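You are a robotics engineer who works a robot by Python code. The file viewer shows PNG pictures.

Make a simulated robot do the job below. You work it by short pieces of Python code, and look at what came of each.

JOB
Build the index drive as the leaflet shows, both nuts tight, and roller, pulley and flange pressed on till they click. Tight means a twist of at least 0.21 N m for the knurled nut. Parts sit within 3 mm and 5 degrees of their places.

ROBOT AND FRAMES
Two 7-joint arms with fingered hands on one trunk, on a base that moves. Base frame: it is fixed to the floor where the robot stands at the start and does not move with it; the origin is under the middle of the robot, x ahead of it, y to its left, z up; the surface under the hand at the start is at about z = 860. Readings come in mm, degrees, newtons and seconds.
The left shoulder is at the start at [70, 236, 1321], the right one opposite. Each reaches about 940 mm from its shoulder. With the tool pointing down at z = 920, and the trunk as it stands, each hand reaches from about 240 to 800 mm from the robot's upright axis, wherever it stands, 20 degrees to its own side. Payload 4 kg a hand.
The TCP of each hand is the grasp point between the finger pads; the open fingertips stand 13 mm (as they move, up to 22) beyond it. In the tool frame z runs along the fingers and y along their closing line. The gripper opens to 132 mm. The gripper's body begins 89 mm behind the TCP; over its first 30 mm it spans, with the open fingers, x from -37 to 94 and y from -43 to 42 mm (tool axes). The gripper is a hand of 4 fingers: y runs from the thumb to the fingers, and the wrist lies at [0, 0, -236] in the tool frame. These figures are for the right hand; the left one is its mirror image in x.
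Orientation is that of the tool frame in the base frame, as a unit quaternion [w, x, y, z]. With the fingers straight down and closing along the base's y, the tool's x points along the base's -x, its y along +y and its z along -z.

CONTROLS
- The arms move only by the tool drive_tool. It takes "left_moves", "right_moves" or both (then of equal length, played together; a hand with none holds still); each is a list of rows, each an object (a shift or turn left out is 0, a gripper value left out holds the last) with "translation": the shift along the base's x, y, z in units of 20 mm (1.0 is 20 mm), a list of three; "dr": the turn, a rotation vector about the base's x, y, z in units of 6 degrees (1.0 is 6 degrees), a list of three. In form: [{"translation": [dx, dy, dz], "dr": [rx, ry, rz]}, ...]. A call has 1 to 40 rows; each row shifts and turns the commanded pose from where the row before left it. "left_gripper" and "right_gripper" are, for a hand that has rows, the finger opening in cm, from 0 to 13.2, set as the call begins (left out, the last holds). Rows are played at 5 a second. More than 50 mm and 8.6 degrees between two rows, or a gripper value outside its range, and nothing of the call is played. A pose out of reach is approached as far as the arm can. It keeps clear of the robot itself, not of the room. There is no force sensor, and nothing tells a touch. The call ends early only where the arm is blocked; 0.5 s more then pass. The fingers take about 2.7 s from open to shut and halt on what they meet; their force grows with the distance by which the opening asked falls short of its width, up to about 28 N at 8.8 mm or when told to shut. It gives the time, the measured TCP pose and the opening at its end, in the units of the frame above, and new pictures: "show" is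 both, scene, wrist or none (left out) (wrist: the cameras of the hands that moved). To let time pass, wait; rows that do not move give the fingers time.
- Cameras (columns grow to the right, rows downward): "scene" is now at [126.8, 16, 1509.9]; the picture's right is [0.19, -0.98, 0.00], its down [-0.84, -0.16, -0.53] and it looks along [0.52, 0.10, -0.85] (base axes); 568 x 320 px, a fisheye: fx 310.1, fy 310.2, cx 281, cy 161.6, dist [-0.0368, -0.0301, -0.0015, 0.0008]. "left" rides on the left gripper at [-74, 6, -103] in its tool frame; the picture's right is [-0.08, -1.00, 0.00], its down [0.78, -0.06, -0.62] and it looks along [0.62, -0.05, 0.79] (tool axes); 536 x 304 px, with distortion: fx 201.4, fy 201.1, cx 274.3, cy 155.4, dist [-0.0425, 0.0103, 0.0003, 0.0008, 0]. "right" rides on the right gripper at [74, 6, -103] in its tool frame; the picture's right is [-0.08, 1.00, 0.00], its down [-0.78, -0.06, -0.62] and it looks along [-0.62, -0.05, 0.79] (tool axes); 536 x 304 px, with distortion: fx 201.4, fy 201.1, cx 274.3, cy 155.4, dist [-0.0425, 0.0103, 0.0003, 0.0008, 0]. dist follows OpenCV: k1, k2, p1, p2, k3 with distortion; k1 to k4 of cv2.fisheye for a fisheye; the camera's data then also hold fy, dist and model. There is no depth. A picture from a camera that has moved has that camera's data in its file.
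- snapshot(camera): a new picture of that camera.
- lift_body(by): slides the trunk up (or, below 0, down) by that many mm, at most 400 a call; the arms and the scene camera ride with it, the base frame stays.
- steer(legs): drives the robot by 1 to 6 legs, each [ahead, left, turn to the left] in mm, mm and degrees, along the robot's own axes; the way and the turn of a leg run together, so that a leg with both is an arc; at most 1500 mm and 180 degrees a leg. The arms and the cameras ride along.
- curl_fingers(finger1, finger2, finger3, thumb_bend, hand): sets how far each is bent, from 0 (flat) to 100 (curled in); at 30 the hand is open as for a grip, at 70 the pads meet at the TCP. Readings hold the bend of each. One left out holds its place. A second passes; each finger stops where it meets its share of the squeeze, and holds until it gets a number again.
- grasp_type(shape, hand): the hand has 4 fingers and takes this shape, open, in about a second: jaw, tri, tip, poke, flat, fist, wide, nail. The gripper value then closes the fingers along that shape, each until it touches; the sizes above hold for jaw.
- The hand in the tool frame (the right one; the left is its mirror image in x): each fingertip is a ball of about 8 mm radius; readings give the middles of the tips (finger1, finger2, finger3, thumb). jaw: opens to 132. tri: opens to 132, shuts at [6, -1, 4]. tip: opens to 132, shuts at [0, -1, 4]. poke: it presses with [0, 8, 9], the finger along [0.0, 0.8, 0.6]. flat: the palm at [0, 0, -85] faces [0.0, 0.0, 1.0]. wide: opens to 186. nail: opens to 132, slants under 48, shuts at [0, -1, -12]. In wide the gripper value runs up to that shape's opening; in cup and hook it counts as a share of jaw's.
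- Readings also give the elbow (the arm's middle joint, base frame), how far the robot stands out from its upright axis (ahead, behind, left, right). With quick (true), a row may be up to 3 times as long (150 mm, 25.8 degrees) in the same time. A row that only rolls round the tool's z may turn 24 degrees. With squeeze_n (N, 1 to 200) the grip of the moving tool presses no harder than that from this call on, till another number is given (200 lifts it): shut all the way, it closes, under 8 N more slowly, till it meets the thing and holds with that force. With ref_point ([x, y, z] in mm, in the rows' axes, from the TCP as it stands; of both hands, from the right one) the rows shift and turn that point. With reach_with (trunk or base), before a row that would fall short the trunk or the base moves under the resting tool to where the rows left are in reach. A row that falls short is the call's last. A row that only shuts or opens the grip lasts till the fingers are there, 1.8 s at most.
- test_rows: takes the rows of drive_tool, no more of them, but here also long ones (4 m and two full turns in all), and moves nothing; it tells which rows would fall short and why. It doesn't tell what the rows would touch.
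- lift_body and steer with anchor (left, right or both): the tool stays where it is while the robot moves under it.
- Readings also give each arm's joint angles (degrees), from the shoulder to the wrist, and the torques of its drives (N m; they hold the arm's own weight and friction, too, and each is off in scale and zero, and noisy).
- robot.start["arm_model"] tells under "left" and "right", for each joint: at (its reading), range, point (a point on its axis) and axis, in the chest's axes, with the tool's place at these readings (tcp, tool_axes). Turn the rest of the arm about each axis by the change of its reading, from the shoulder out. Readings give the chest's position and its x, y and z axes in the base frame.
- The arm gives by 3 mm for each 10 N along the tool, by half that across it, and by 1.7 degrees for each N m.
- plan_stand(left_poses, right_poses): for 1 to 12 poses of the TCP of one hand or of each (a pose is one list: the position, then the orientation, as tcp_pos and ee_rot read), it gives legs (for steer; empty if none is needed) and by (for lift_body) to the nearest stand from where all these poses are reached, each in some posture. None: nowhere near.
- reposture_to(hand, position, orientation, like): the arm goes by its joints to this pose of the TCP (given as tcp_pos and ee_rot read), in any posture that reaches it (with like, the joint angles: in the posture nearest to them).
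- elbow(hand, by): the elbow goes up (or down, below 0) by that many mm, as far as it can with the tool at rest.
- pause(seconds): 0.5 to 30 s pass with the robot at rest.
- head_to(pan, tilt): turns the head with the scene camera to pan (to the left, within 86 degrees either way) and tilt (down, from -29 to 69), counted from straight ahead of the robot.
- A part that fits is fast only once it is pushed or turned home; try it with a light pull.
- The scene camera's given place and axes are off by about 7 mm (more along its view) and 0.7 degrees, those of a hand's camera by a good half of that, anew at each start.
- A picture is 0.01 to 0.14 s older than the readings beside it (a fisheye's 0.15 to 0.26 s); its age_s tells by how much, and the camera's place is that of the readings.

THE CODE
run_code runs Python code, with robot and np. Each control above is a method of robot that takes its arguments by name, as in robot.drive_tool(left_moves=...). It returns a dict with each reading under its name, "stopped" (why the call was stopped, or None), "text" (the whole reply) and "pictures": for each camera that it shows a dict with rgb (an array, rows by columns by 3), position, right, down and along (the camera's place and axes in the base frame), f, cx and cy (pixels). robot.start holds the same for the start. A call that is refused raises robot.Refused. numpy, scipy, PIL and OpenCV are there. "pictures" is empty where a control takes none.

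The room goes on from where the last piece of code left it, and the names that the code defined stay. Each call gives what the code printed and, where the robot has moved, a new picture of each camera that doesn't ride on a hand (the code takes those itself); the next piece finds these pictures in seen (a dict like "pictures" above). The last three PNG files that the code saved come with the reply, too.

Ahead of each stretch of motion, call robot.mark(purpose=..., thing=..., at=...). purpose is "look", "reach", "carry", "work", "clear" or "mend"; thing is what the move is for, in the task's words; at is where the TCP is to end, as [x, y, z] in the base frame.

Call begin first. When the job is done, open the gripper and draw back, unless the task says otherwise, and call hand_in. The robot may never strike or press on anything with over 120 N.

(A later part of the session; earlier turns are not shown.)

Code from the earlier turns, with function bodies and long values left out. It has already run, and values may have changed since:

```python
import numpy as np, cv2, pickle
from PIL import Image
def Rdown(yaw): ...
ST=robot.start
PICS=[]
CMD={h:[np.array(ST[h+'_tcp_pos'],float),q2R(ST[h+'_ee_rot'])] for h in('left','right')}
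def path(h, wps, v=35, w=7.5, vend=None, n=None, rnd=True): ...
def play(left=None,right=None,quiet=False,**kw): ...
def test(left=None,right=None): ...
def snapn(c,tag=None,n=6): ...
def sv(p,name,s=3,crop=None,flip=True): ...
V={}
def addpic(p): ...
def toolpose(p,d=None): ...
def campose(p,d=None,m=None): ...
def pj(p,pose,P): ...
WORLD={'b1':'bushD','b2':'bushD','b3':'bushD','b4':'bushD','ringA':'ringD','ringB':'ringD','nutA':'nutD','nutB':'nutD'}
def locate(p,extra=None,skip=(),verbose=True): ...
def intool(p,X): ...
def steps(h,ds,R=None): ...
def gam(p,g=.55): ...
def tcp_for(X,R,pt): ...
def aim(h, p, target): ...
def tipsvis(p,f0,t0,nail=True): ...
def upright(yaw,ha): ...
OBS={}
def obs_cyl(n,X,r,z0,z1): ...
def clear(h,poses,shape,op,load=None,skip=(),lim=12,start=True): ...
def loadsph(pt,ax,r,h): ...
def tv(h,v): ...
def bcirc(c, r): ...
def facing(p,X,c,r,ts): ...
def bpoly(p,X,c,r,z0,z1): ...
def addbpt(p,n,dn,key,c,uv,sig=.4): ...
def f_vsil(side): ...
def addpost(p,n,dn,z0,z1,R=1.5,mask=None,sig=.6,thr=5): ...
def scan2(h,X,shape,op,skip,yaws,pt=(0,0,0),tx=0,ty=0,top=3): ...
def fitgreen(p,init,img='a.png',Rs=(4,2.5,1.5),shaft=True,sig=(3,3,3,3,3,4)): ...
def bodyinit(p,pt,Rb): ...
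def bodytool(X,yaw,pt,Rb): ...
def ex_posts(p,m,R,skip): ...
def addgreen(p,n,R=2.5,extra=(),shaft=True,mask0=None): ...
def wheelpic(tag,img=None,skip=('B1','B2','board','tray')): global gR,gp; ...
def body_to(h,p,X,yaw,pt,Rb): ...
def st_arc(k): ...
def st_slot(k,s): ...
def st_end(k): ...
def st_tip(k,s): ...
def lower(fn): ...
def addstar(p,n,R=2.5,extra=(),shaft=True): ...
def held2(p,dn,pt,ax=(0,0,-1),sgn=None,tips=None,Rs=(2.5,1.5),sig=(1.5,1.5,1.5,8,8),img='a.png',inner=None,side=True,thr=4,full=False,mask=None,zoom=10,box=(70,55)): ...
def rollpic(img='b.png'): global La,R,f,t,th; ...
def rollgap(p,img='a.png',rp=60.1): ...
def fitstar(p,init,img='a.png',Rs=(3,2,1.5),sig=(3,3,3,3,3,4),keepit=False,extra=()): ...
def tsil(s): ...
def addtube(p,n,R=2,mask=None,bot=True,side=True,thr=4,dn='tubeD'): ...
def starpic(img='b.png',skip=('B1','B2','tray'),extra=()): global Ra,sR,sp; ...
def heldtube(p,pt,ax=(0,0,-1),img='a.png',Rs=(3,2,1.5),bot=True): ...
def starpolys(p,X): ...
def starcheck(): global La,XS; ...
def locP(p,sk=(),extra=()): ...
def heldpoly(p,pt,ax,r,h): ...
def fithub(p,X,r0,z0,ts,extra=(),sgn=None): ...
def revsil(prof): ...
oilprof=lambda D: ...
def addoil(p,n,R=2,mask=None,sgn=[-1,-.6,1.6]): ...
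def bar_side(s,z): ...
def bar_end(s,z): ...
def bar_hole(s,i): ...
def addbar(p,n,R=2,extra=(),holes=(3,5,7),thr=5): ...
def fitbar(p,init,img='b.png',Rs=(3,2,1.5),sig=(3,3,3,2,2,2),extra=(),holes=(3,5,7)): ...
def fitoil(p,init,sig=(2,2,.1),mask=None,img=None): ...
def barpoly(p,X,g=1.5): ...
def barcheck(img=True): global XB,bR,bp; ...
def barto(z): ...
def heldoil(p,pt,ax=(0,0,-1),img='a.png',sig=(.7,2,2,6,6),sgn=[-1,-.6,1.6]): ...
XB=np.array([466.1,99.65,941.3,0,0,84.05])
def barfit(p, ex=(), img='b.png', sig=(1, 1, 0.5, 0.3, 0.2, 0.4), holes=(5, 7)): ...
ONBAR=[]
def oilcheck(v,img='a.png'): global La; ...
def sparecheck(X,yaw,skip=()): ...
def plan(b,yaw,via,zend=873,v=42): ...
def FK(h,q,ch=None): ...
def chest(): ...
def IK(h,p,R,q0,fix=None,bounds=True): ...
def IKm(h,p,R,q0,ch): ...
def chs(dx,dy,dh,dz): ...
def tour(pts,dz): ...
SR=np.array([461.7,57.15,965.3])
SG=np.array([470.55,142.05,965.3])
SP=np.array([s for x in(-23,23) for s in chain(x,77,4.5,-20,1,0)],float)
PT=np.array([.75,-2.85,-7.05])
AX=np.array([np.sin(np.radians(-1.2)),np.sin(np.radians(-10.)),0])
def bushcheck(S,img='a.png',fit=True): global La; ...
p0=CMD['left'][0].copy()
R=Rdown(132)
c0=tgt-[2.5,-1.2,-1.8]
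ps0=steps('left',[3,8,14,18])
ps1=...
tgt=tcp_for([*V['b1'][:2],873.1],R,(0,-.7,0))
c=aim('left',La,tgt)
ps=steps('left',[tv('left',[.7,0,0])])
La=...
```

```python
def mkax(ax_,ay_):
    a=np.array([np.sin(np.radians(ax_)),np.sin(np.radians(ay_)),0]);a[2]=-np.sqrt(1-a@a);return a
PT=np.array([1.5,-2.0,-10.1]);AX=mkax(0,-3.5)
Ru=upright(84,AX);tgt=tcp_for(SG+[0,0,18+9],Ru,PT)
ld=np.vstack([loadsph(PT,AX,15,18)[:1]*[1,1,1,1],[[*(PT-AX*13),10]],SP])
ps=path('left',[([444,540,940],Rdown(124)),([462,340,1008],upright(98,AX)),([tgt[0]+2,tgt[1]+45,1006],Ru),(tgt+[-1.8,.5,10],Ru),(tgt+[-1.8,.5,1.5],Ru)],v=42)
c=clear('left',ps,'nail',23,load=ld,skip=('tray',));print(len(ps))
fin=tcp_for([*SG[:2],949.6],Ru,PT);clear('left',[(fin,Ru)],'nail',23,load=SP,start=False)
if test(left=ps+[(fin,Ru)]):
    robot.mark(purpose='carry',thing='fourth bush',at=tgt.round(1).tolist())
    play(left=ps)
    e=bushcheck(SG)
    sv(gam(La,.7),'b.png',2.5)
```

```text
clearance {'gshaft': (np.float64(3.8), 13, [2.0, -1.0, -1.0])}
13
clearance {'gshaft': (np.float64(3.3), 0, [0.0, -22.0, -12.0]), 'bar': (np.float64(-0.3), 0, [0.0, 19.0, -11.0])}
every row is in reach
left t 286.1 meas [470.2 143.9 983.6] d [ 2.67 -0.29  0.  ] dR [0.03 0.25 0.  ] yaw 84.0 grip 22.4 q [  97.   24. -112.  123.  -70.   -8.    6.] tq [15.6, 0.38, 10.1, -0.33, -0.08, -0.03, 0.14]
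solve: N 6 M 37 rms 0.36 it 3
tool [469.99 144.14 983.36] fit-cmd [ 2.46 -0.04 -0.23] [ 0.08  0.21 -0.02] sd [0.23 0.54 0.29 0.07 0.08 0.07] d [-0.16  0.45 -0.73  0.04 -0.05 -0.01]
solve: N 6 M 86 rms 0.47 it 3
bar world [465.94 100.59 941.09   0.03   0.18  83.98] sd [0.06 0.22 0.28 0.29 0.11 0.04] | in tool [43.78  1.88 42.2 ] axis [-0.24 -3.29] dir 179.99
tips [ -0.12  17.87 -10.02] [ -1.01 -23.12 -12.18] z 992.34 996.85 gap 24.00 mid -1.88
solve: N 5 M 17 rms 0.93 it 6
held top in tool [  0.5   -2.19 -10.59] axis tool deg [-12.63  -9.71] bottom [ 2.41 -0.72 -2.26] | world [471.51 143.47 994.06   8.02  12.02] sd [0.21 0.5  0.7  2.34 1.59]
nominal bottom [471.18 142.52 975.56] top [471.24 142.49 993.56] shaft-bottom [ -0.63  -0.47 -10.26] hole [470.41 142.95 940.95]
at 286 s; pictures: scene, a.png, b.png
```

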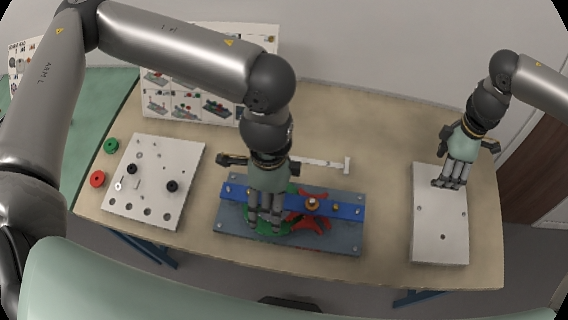

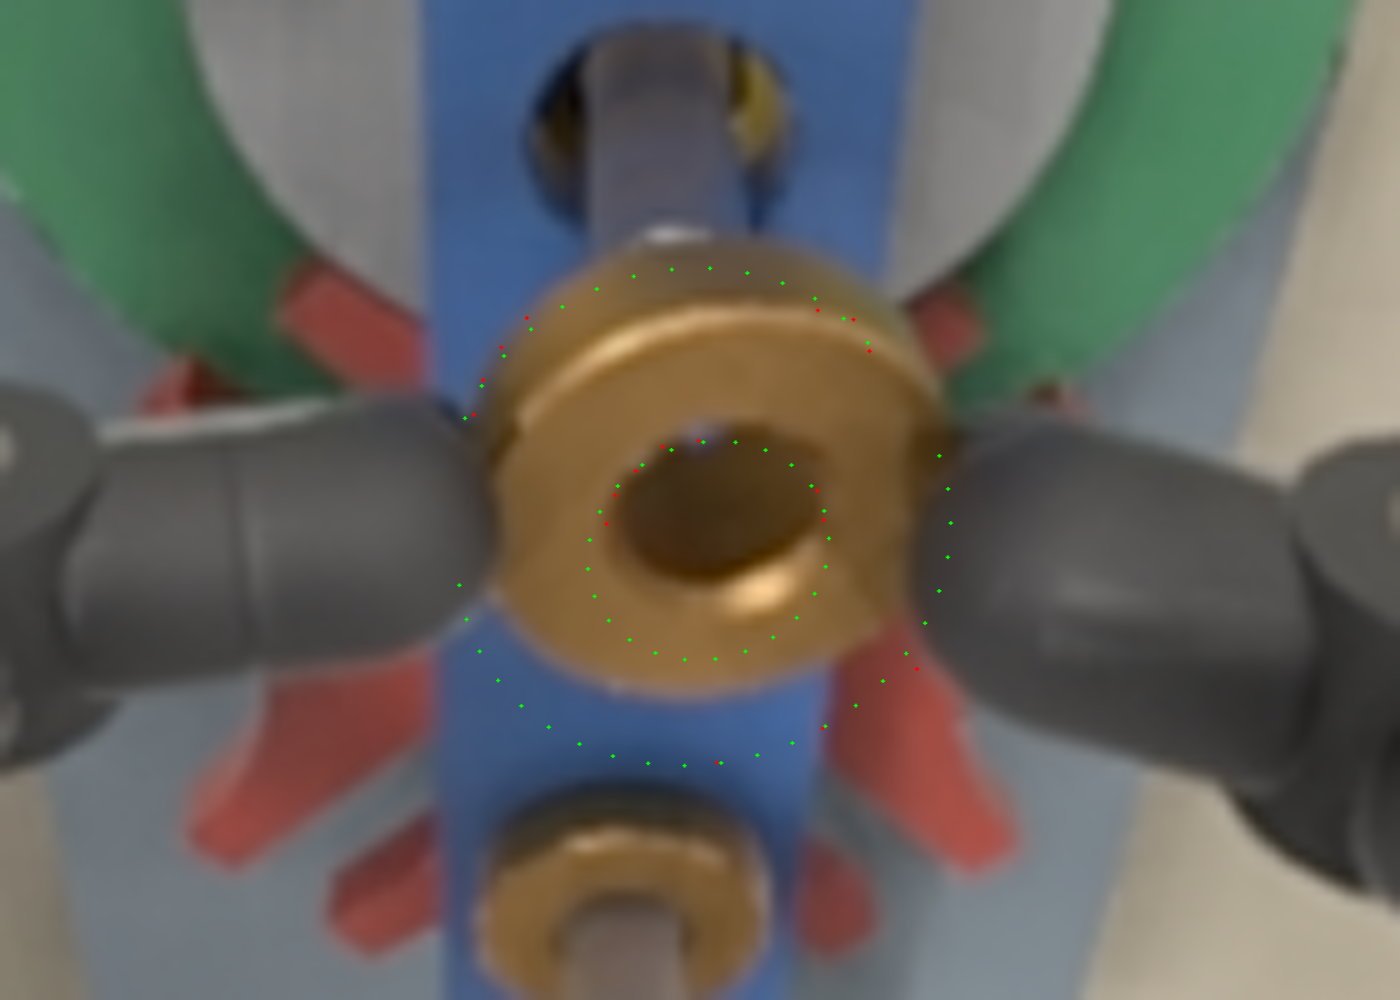

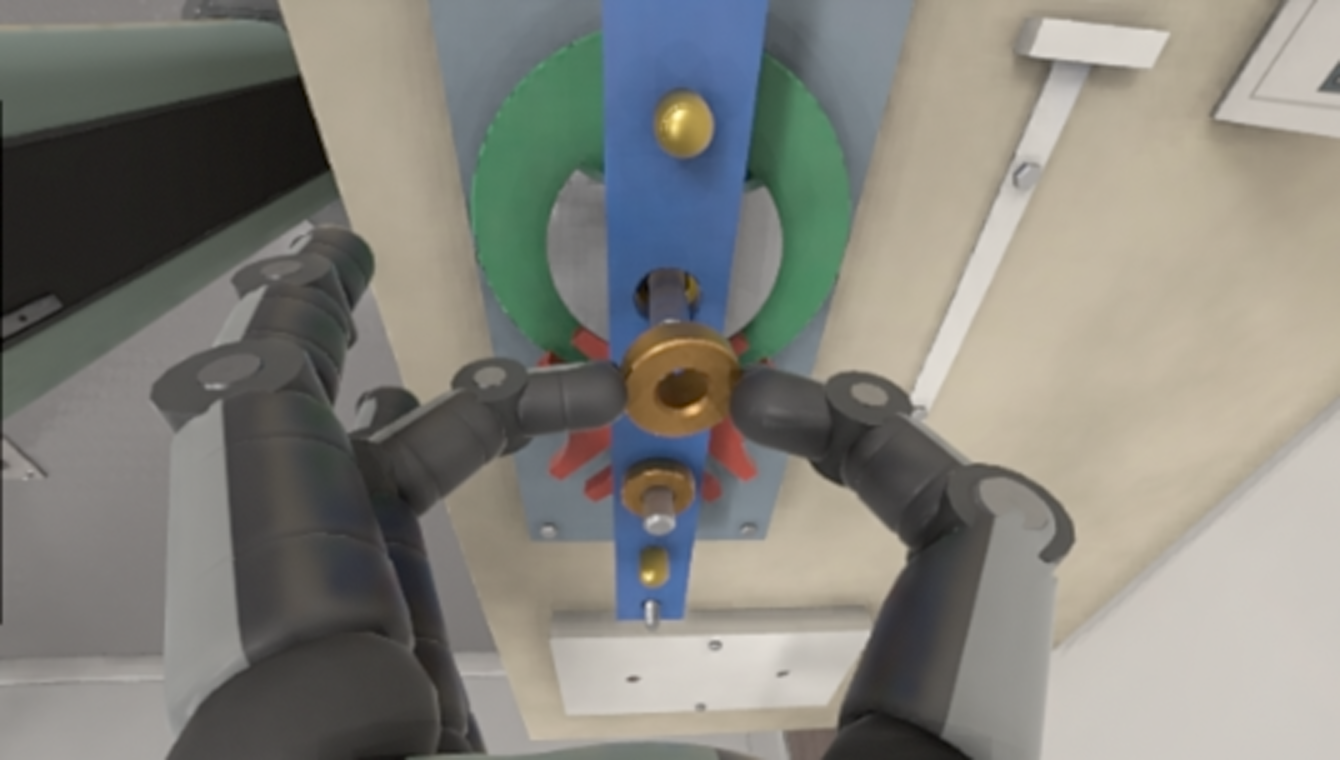

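```python
f,t_=tipsvis(La,La['tips'][1],La['tips'][3])
pt,ax=held2(La,'bushD',(1,-2.9,-7.1),mkax(0,-10),inner=1,tips=[f,t_],Rs=(4,2.5,1.5,1.5))
```

```text
tips [ -0.12  17.87 -10.02] [ -1.01 -23.12 -12.18] z 992.34 996.85 gap 24.00 mid -1.88
solve: N 5 M 41 rms 0.46 it 4
solve: N 5 M 41 rms 0.46 it 4
held top in tool [ 0.72 -3.23 -7.21] axis tool deg [  0.79 -11.  ] bottom [ 0.6  -1.57  1.3 ] | world [472.71 143.13 990.74   7.66  -1.67] sd [0.11 0.36 0.54 1.27 0.95]
at 286 s; pictures: a.png
```

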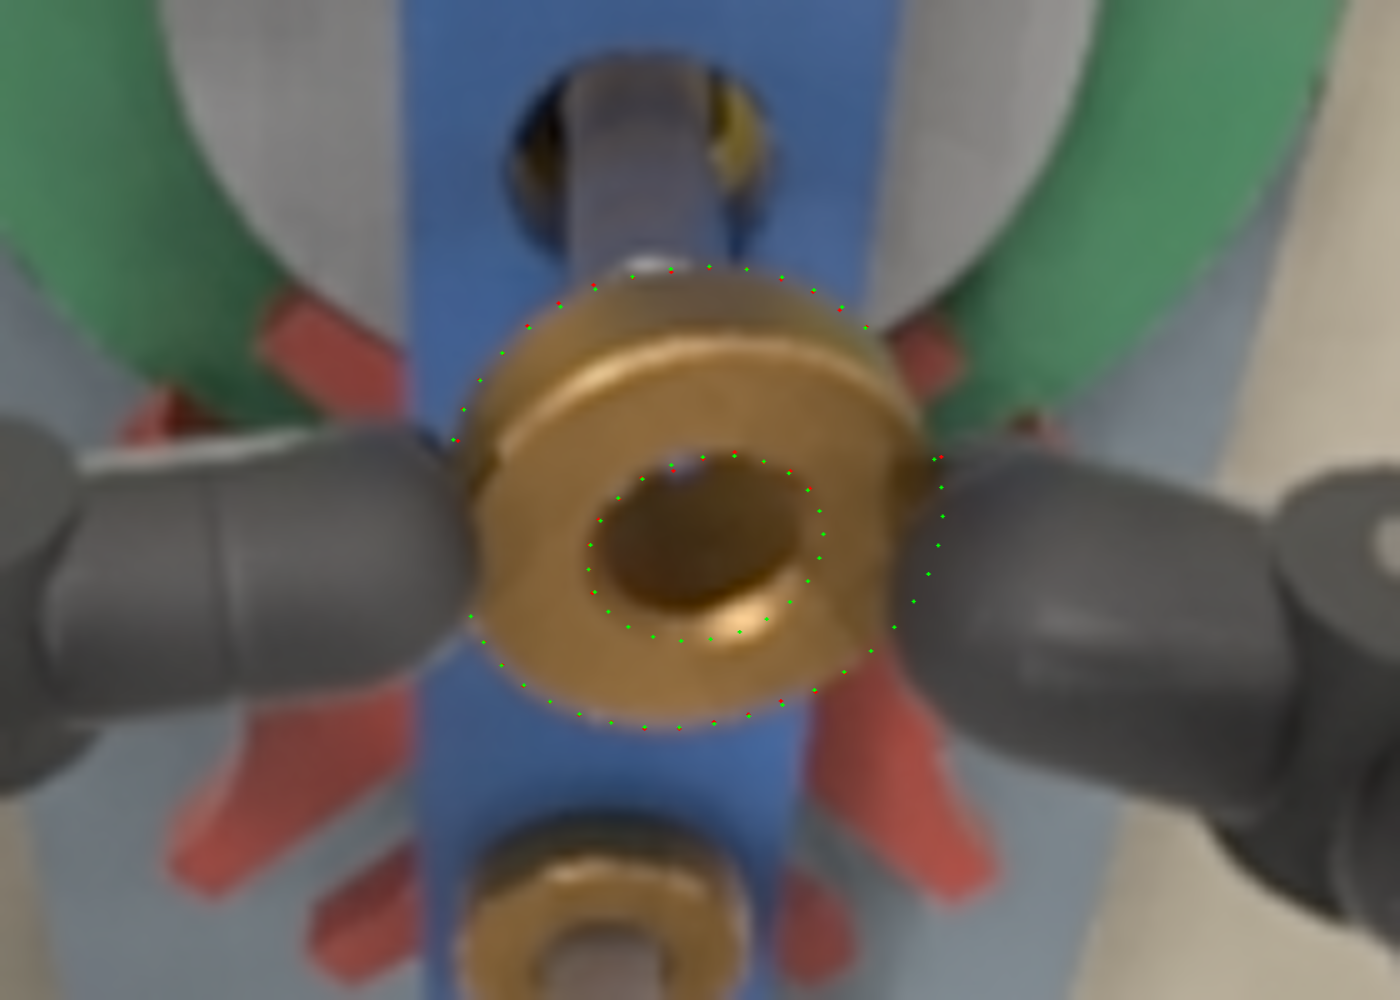

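```python
PT=np.array([.8,-3.2,-7.05]);AX=mkax(.2,-10.8);Ru=upright(84,AX)
tgt=tcp_for(SG+[-.1,.3,18+2.2],Ru,PT);c=aim('left',La,tgt)+[.3,0,.6];print(c,CMD['left'][0])
fin=tcp_for([*SG[:2],949.6],Ru,PT);clear('left',[(fin,Ru)],'nail',23,load=SP,start=False)
play(left=path('left',[(c+[0,0,3],Ru),(c,Ru)],n=4))
e=bushcheck(SG)
```

```text
[466.56 143.35 978.81] [467.53 144.19 983.6 ]
clearance {'gshaft': (np.float64(1.0), 0, [0.0, -22.0, -12.0]), 'bar': (np.float64(0.3), 0, [0.0, 19.0, -11.0])}
left t 287.4 meas [470.4 142.8 976.1] d [ 3.84 -0.55 -2.71] dR [ 0.12  0.06 -0.01] yaw 84.0 grip 22.4 q [  96.   22. -114.  127.  -71.  -18.   12.] tq [14.45, -0.43, 9.73, 0.19, -0.12, -0.23, 0.08]
solve: N 6 M 37 rms 0.27 it 3
tool [469.39 143.14 976.51] fit-cmd [ 2.83 -0.22 -2.3 ] [0.11 0.09 0.  ] sd [0.23 0.54 0.27 0.07 0.08 0.07] d [-0.81  0.08  0.24 -0.01  0.01  0.01]
solve: N 6 M 46 rms 0.30 it 3
bar world [465.61 100.19 941.44   0.01   0.05  83.97] sd [0.12 0.27 0.39 0.29 0.13 0.07] | in tool [43.04  5.8  34.67] axis [  0.05 -10.64] dir -179.97
tips [-0.12 17.9  -9.98] [ -1.01 -23.1  -12.31] z 982.99 992.89 gap 24.00 mid -1.86
solve: N 5 M 40 rms 0.49 it 5
held top in tool [ 0.88 -3.18 -6.84] axis tool deg [  1.29 -10.09] bottom [ 0.68 -1.65  1.69] | world [471.14 142.09 983.82  -0.68  -1.12] sd [0.14 0.38 0.55 1.23 0.97]
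nominal bottom [471.11 142.2  966.03] top [471.14 142.16 984.03] shaft-bottom [-0.56 -0.15 -0.73] hole [470.09 142.56 941.4 ]
at 287 s; pictures: scene, a.png
```

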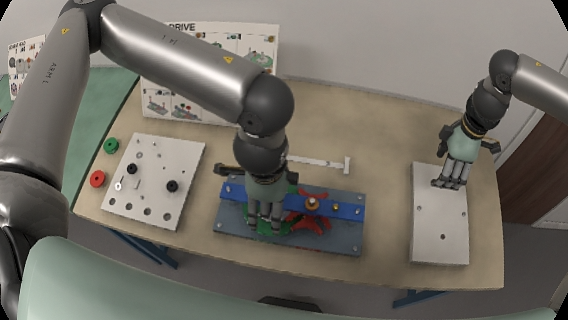

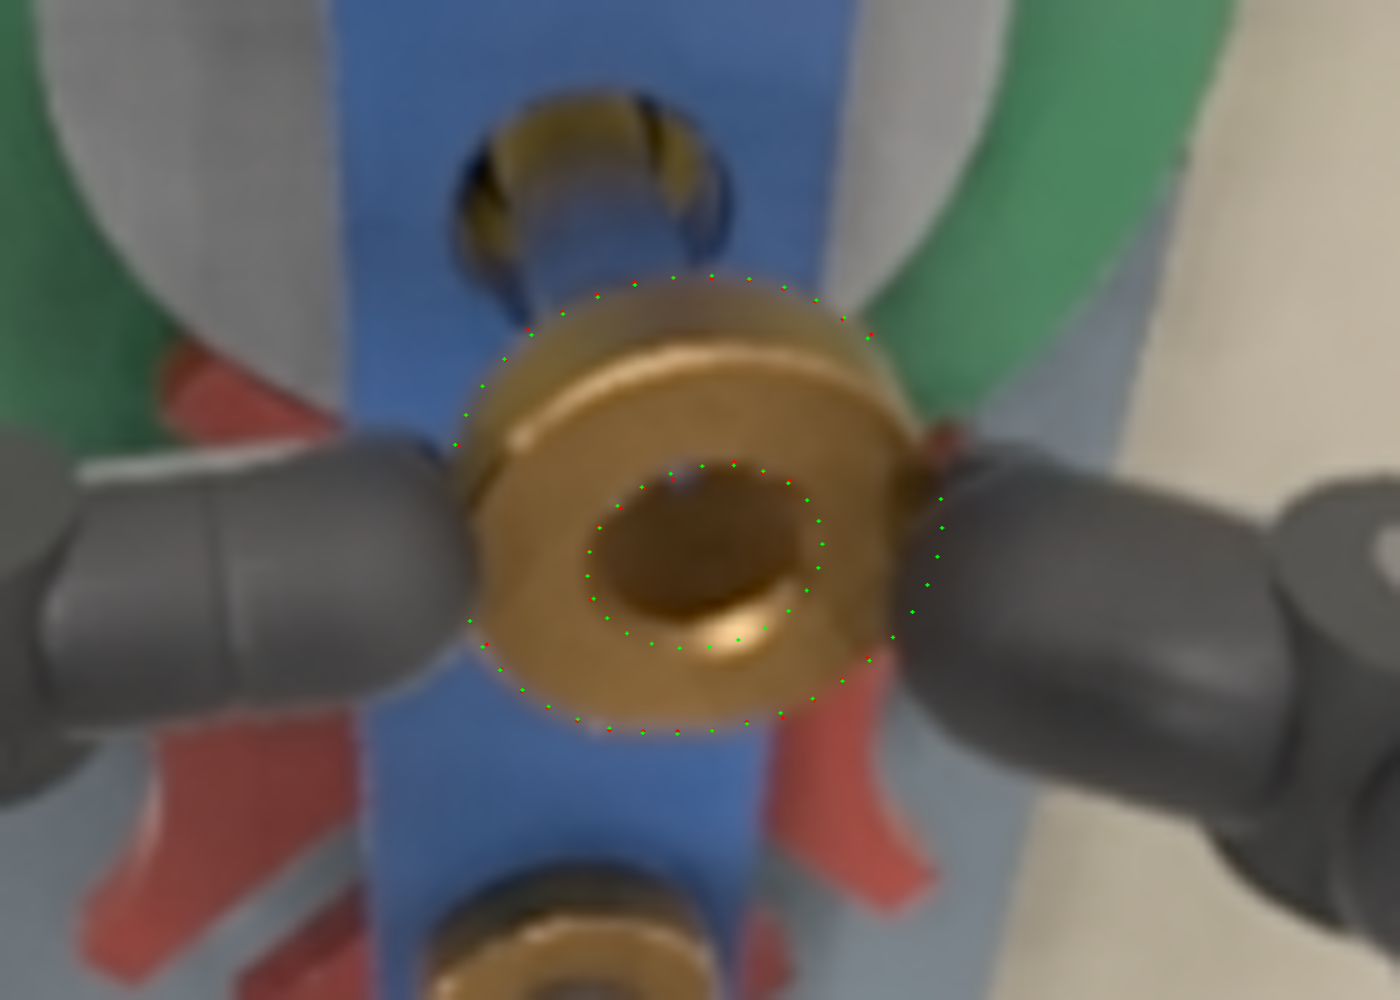

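```python
play(left=steps('left',[[-.8,.1,0],-1.5,-2,-2.5]))
e=bushcheck(SG)
```

```text
left t 288.5 meas [468.4 143.4 972.5] d [ 2.64 -0.05 -0.31] dR [ 0.12  0.06 -0.01] yaw 84.0 grip 22.4 q [  96.   22. -115.  127.  -71.  -19.   12.] tq [14.59, 0.09, 9.76, 0.23, -0.08, -0.31, 0.11]
solve: N 6 M 36 rms 0.24 it 2
tool [468.65 143.66 972.15] fit-cmd [ 2.89  0.21 -0.65] [ 0.13  0.1  -0.01] sd [0.22 0.53 0.26 0.07 0.08 0.07] d [-0.07  0.04 -0.25 -0.    0.    0.03]
solve: N 6 M 45 rms 0.32 it 3
bar world [465.68 100.3  941.49  -0.02   0.09  83.93] sd [0.13 0.28 0.4  0.29 0.13 0.07] | in tool [43.38  4.13 30.49] axis [ -0.01 -10.59] dir -179.96
tips [-0.12 17.87 -9.81] [ -1.01 -23.09 -12.21] z 978.48 988.44 gap 23.96 mid -1.86
solve: N 5 M 41 rms 0.38 it 3
held top in tool [ 0.93 -3.15 -6.61] axis tool deg [  0.52 -10.3 ] bottom [ 0.85 -1.59  1.92] | world [470.42 142.55 979.23  -0.37  -0.4 ] sd [0.13 0.35 0.52 1.22 0.95]
nominal bottom [470.36 142.72 961.68] top [470.4  142.68 979.68] shaft-bottom [ 0.19 -0.67  3.62] hole [470.18 142.67 941.42]
at 288 s; pictures: scene, a.png
```

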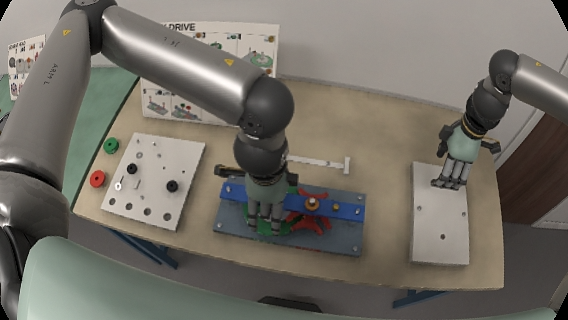

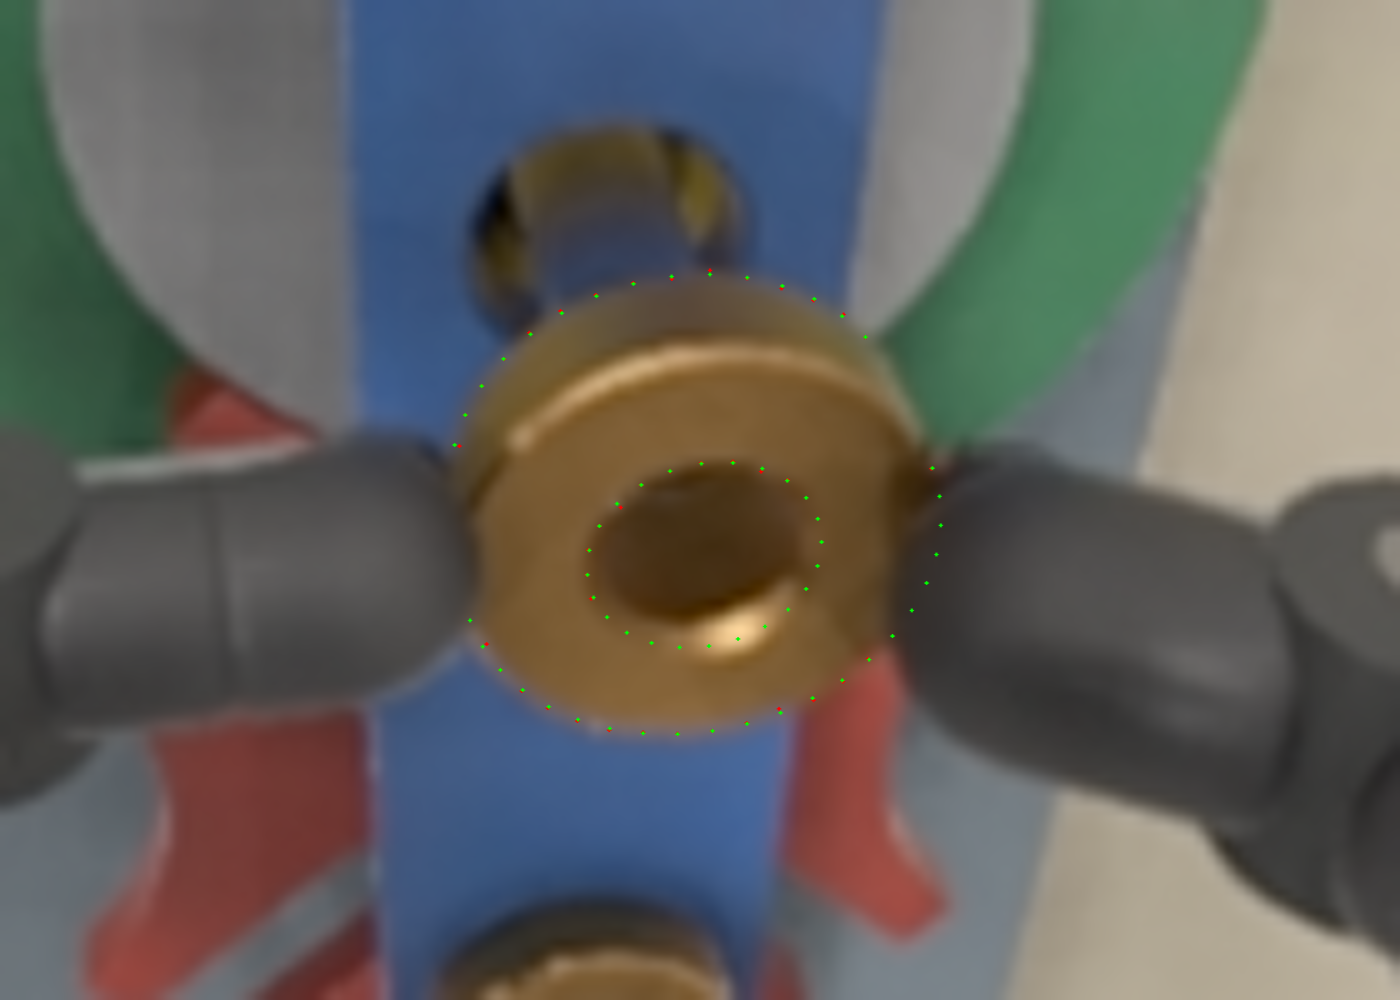

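```python
play(left=steps('left',[[-.1,0,-2],[-.1,0,-4],[-.1,0,-5],-4.5,-2.2]))
e=bushcheck(SG)
```

```text
left t 289.7 meas [468.6 142.2 954.2] d [ 3.14 -1.25 -0.91] dR [ 0.12  0.06 -0.01] yaw 84.0 grip 22.3 q [  94.   22. -116.  125.  -70.  -22.   10.] tq [14.42, -0.59, 9.71, 1.41, -0.09, -0.06, 0.12]
solve: N 6 M 34 rms 0.34 it 3
tool [467.65 143.02 952.99] fit-cmd [ 2.19 -0.44 -2.12] [ 0.11  0.1  -0.01] sd [0.21 0.54 0.24 0.07 0.08 0.06] d [-1.12  0.39 -0.25  0.02  0.02  0.06]
solve: N 6 M 40 rms 0.30 it 2
bar world [465.69  99.57 941.34   0.01   0.03  83.96] sd [0.18 0.9  0.41 0.29 0.15 0.08] | in tool [43.39 -0.38 12.  ] axis [  0.07 -10.63] dir -179.97
tips [-0.12 17.86 -9.64] [ -1.01 -23.39 -12.06] z 959.14 969.18 gap 24.25 mid -2.02
solve: N 5 M 36 rms 0.47 it 5
held top in tool [ 0.56 -3.12 -7.18] axis tool deg [  1.16 -11.85] bottom [ 0.38 -1.33  1.3 ] | world [469.32 142.29 960.62   1.13  -1.19] sd [0.13 0.4  0.55 1.25 0.98]
nominal bottom [469.37 142.08 942.51] top [469.4  142.04 960.51] shaft-bottom [ 1.18 -0.03 22.79] hole [470.17 141.94 941.32]
at 290 s; pictures: scene, a.png
```

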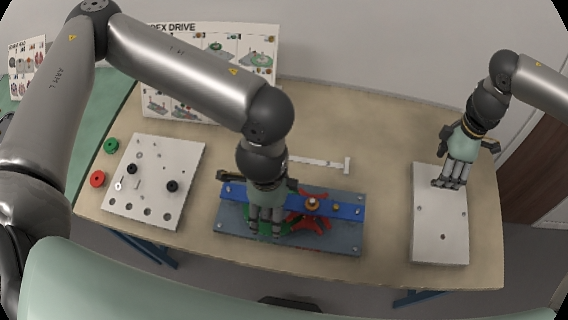

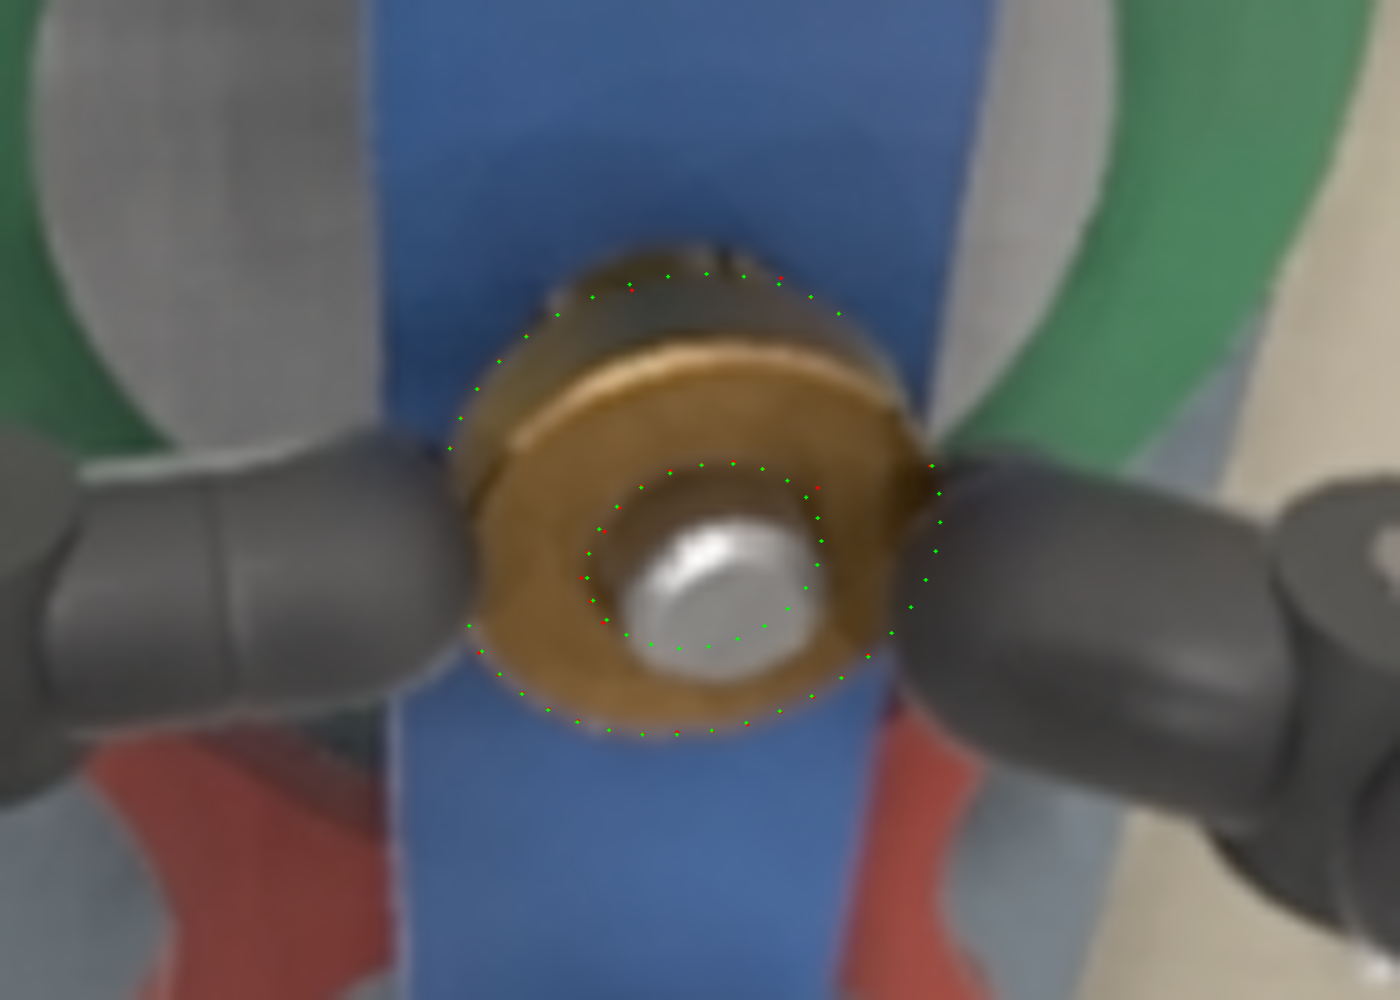

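```python
play(left=steps('left',[[.7,0,0],-1.5,-2,-2.5,-2.5,-2]))
e=bushcheck(SG)
```

```text
left t 291.2 meas [469.2 142.  943.9] d [ 3.04 -1.45 -0.71] dR [ 0.12  0.06 -0.01] yaw 84.0 grip 22.3 q [  92.   22. -116.  124.  -69.  -23.    9.] tq [13.92, -0.73, 9.42, 0.62, -0.14, -0.22, 0.16]
solve: N 6 M 32 rms 0.31 it 3
tool [468.22 142.46 943.46] fit-cmd [ 2.05 -1.   -1.14] [0.14 0.07 0.02] sd [0.19 0.54 0.22 0.07 0.08 0.06] d [-0.69  0.39 -0.1   0.02 -0.01  0.02]
solve: N 6 M 40 rms 0.29 it 2
bar world [465.53  99.56 941.35   0.03   0.04  83.98] sd [0.18 0.91 0.4  0.29 0.15 0.08] | in tool [42.94 -1.38  2.46] axis [  0.02 -10.68] dir -179.97
tips [-0.13 17.57 -9.26] [ -1.01 -23.35 -12.07] z 949.29 959.66 gap 23.92 mid -2.15
solve: N 5 M 30 rms 0.51 it 6
held top in tool [ 0.55 -3.19 -7.37] axis tool deg [  1.31 -11.23] bottom [ 0.35 -1.49  1.13] | world [469.91 141.74 951.29   0.46  -1.3 ] sd [0.19 0.41 0.6  1.81 1.26]
nominal bottom [469.93 141.52 932.99] top [469.96 141.48 950.99] shaft-bottom [ 0.62  0.53 32.31] hole [470.   141.92 941.32]
at 291 s; pictures: scene, a.png
```

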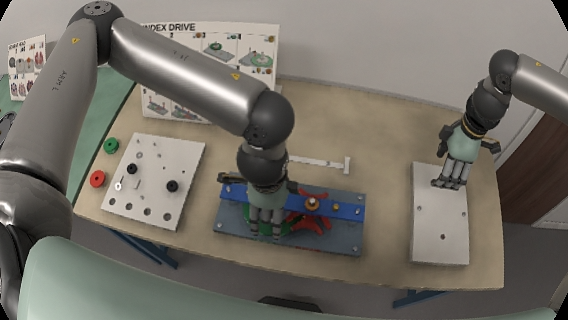

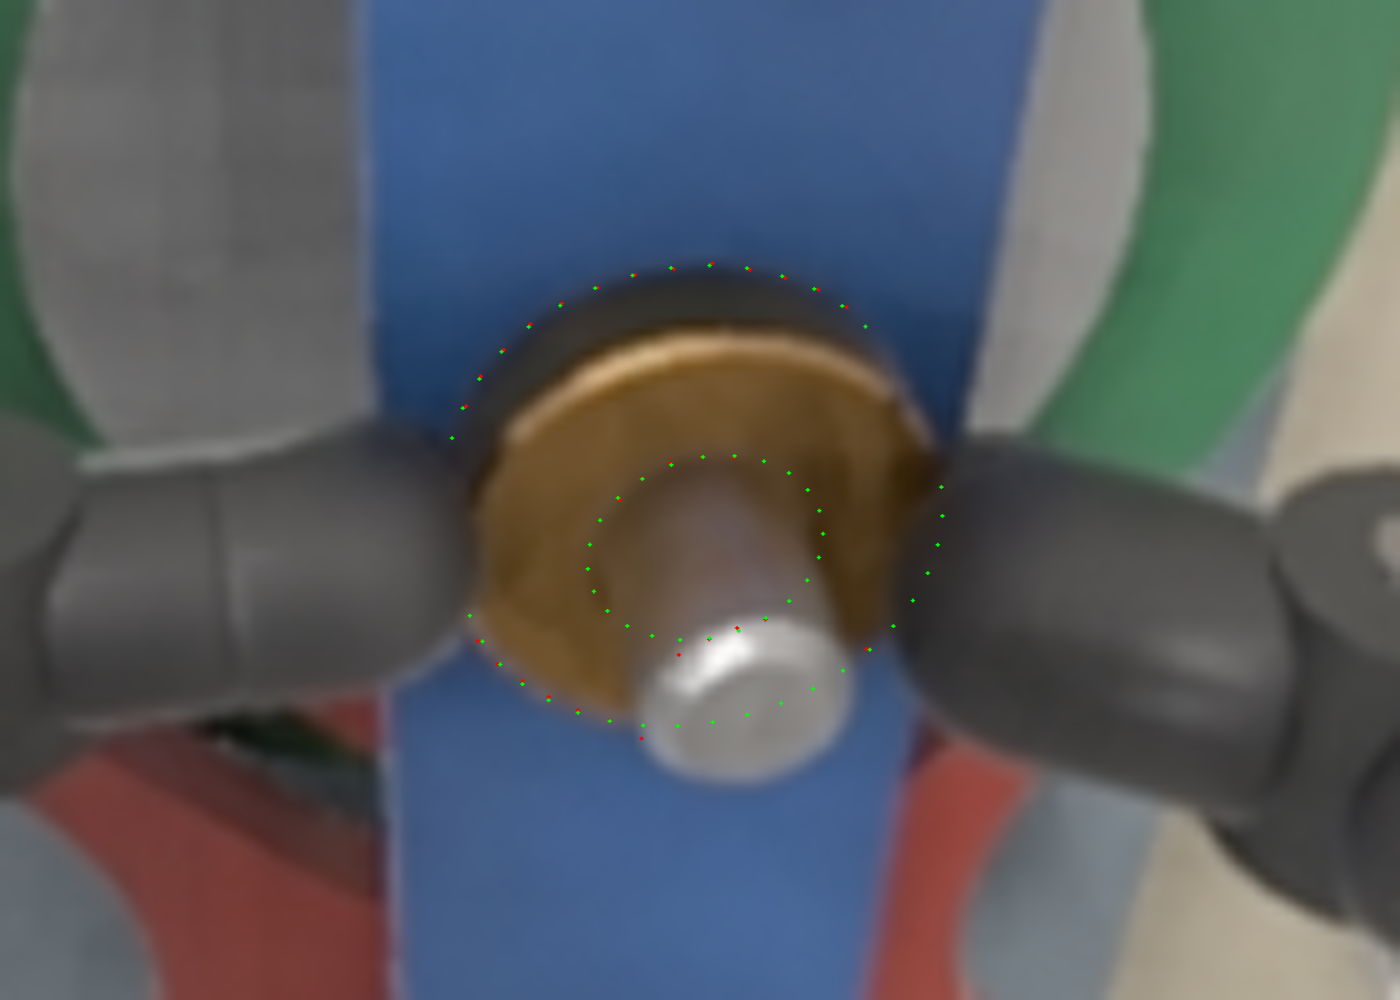

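```python
robot.mark(purpose='clear',thing='fourth bush',at=[468.,142.,985.])
play(left=steps('left',[-.6,0,0,0]),left_gripper=4.0)
La=snapn('left');addpic(La);X=barfit(La,[heldpoly(La,PT,AX,16,18)],img=None)
f,t_=tipsvis(La,La['tips'][1],La['tips'][3]);pt,ax=held2(La,'bushD',intool(La,np.r_[SG[:2],949.9]),toolpose(La)[1].T@[0,0,1],tips=[f,t_],Rs=(2.5,1.5),sig=(.7,.7,2,2,2))
obs_cyl('bushL',SG,15,941,950.3);ONBAR.append(lambda p:bpoly(p,XB,[42.6,0],16.5,0,10))
def crop(p,X,hw=30,hh=24,z=9,g=.9):
    c=pj(p,campose(p),np.array(X[:3],float))[0];x0,y0=int(c[0]-hw),int(c[1]-hh);im=np.pad(gam(p,g) if not isinstance(gam(p,g),dict) else gam(p,g)['rgb'],((100,100),(100,100),(0,0)))[y0+100:y0+100+2*hh,x0+100:x0+100+2*hw]
    return cv2.resize(im.astype(np.float32),None,fx=z,fy=z,interpolation=cv2.INTER_CUBIC)
vis=[p for p in PICS if p['cam']=='left' and 'd%d'%p['id'] in V]
def views(X,n=8,minr=0):
    o=[]
    for p in vis:
        po=campose(p);c=(np.array(X[:3])-po[0])@po[1]
        if c[2]>.5*np.linalg.norm(c):
            uv=pj(p,po,np.array(X[:3],float))[0]
            if 10<uv[0]<526 and 10<uv[1]<294: o.append((round(np.linalg.norm(c)),p['id'],p['tag'],uv.round(0).tolist()))
    return sorted(o)[:n]
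for n in('washB','washA'):
    print(n);[print('  ',v) for v in views(V[n],14)]
```

```text
left t 293.4 meas [468.4 143.1 942.1] d [ 2.24 -0.35 -1.91] dR [ 0.12  0.06 -0.01] yaw 84.0 grip 39.6 q [  92.   22. -117.  124.  -69.  -23.    9.] tq [14.87, -0.28, 9.47, 1.12, -0.16, -0.18, 0.14]
solve: N 6 M 30 rms 0.32 it 3
tool [468.25 142.74 942.83] fit-cmd [ 2.09 -0.71 -1.18] [ 0.12  0.08 -0.01] sd [0.2  0.55 0.23 0.07 0.08 0.06] d [-0.53  0.24 -0.04  0.    0.    0.04]
solve: N 6 M 40 rms 0.36 it 2
bar world [465.62  99.57 941.34   0.01   0.03  83.97] sd [0.19 0.91 0.41 0.29 0.15 0.08] | in tool [43.21 -1.6   1.89] axis [  0.06 -10.66] dir -179.99
tips [ 0.5  27.71 -9.98] [  0.08 -30.21 -11.27] z 947.49 959.52 gap 40.92 mid -0.50
solve: N 5 M 30 rms 0.43 it 5
held top in tool [ 1.18 -3.28 -7.11] axis tool deg [ -0.16 -10.87] bottom [ 1.21 -1.63  1.4 ] | world [470.01 141.38 950.43   0.25   0.22] sd [0.14 0.29 0.45 1.19 1.27]
washB
   (128, 146, 'b2down', [396.0, 125.0])
   (140, 145, 'b2hover', [383.0, 105.0])
   (145, 61, None, [37.0, 49.0])
   (145, 62, None, [42.0, 49.0])
   (146, 57, 'rollDown', [38.0, 50.0])
   (146, 58, None, [38.0, 50.0])
   (149, 155, 'b1down', [305.0, 198.0])
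   (155, 63, None, [58.0, 44.0])
   (156, 147, 'b2lift', [370.0, 100.0])
   (160, 47, 'rollHover', [73.0, 46.0])
   (163, 154, 'b1hover', [301.0, 176.0])
   (173, 156, 'b1lift', [302.0, 166.0])
   (175, 138, None, [516.0, 12.0])
   (212, 94, None, [63.0, 116.0])
washA
   (102, 61, None, [288.0, 60.0])
   (102, 62, None, [290.0, 60.0])
   (104, 57, 'rollDown', [286.0, 61.0])
   (104, 58, None, [286.0, 61.0])
   (116, 63, None, [282.0, 54.0])
   (123, 47, 'rollHover', [283.0, 55.0])
   (138, 106, None, [468.0, 66.0])
   (147, 78, None, [202.0, 75.0])
   (147, 80, None, [203.0, 76.0])
   (154, 107, None, [445.0, 52.0])
   (156, 105, None, [446.0, 53.0])
   (167, 100, None, [495.0, 117.0])
   (171, 94, None, [217.0, 145.0])
   (173, 137, None, [393.0, 189.0])
at 293 s; pictures: scene, a.png
```

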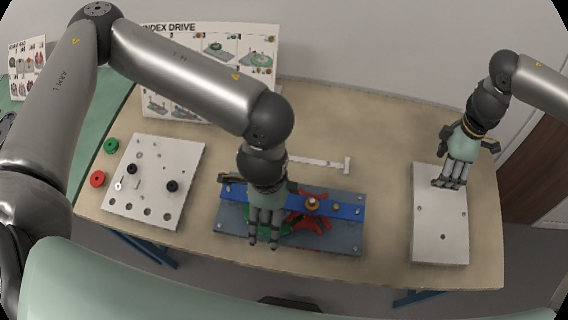

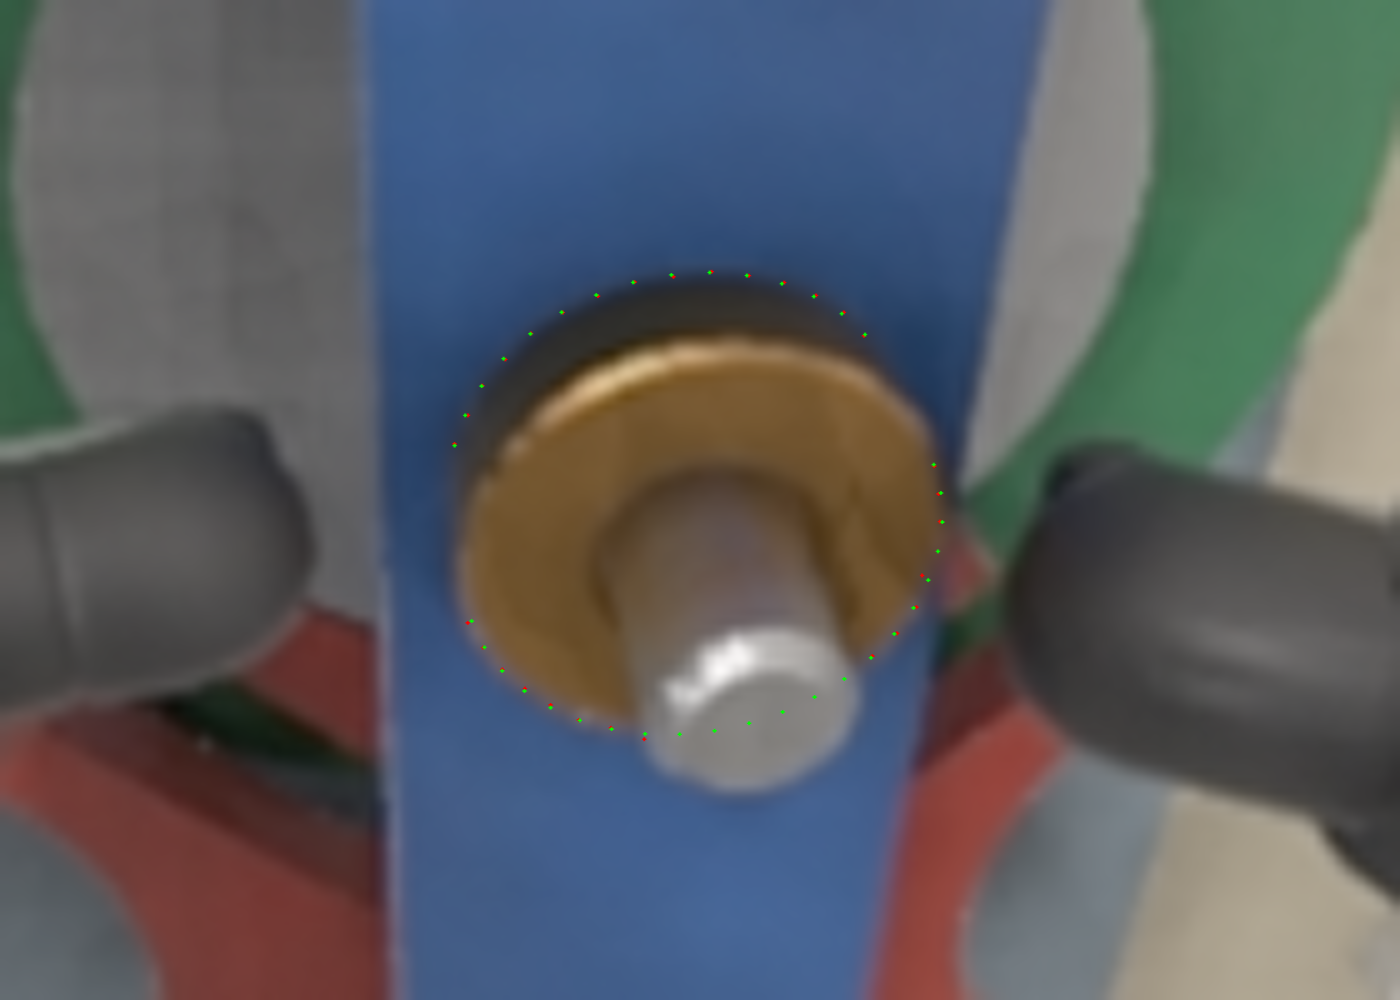

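```python
def mont(ids,X,name,hw=30,hh=24,z=7,cols=3,g=.9):
    ims=[]
    for i in ids:
        im=np.ascontiguousarray(np.clip(crop(PICS[i],X,hw,hh,z,g),0,255).astype(np.uint8));cv2.putText(im,str(i),(5,20),0,.7,(255,0,0),2);ims.append(im)
    while len(ims)%cols: ims.append(np.zeros_like(ims[0]))
    Image.fromarray(np.vstack([np.hstack(ims[k:k+cols]) for k in range(0,len(ims),cols)])).save(name)
mont([146,145,147,57,47,154,156,94,138],V['washB'],'a.png',g=1.3)
mont([57,61,47,106,78,94,137,145,154],V['washA'],'b.png',g=1.3)
```

```text
at 293 s; pictures: a.png, b.png
```

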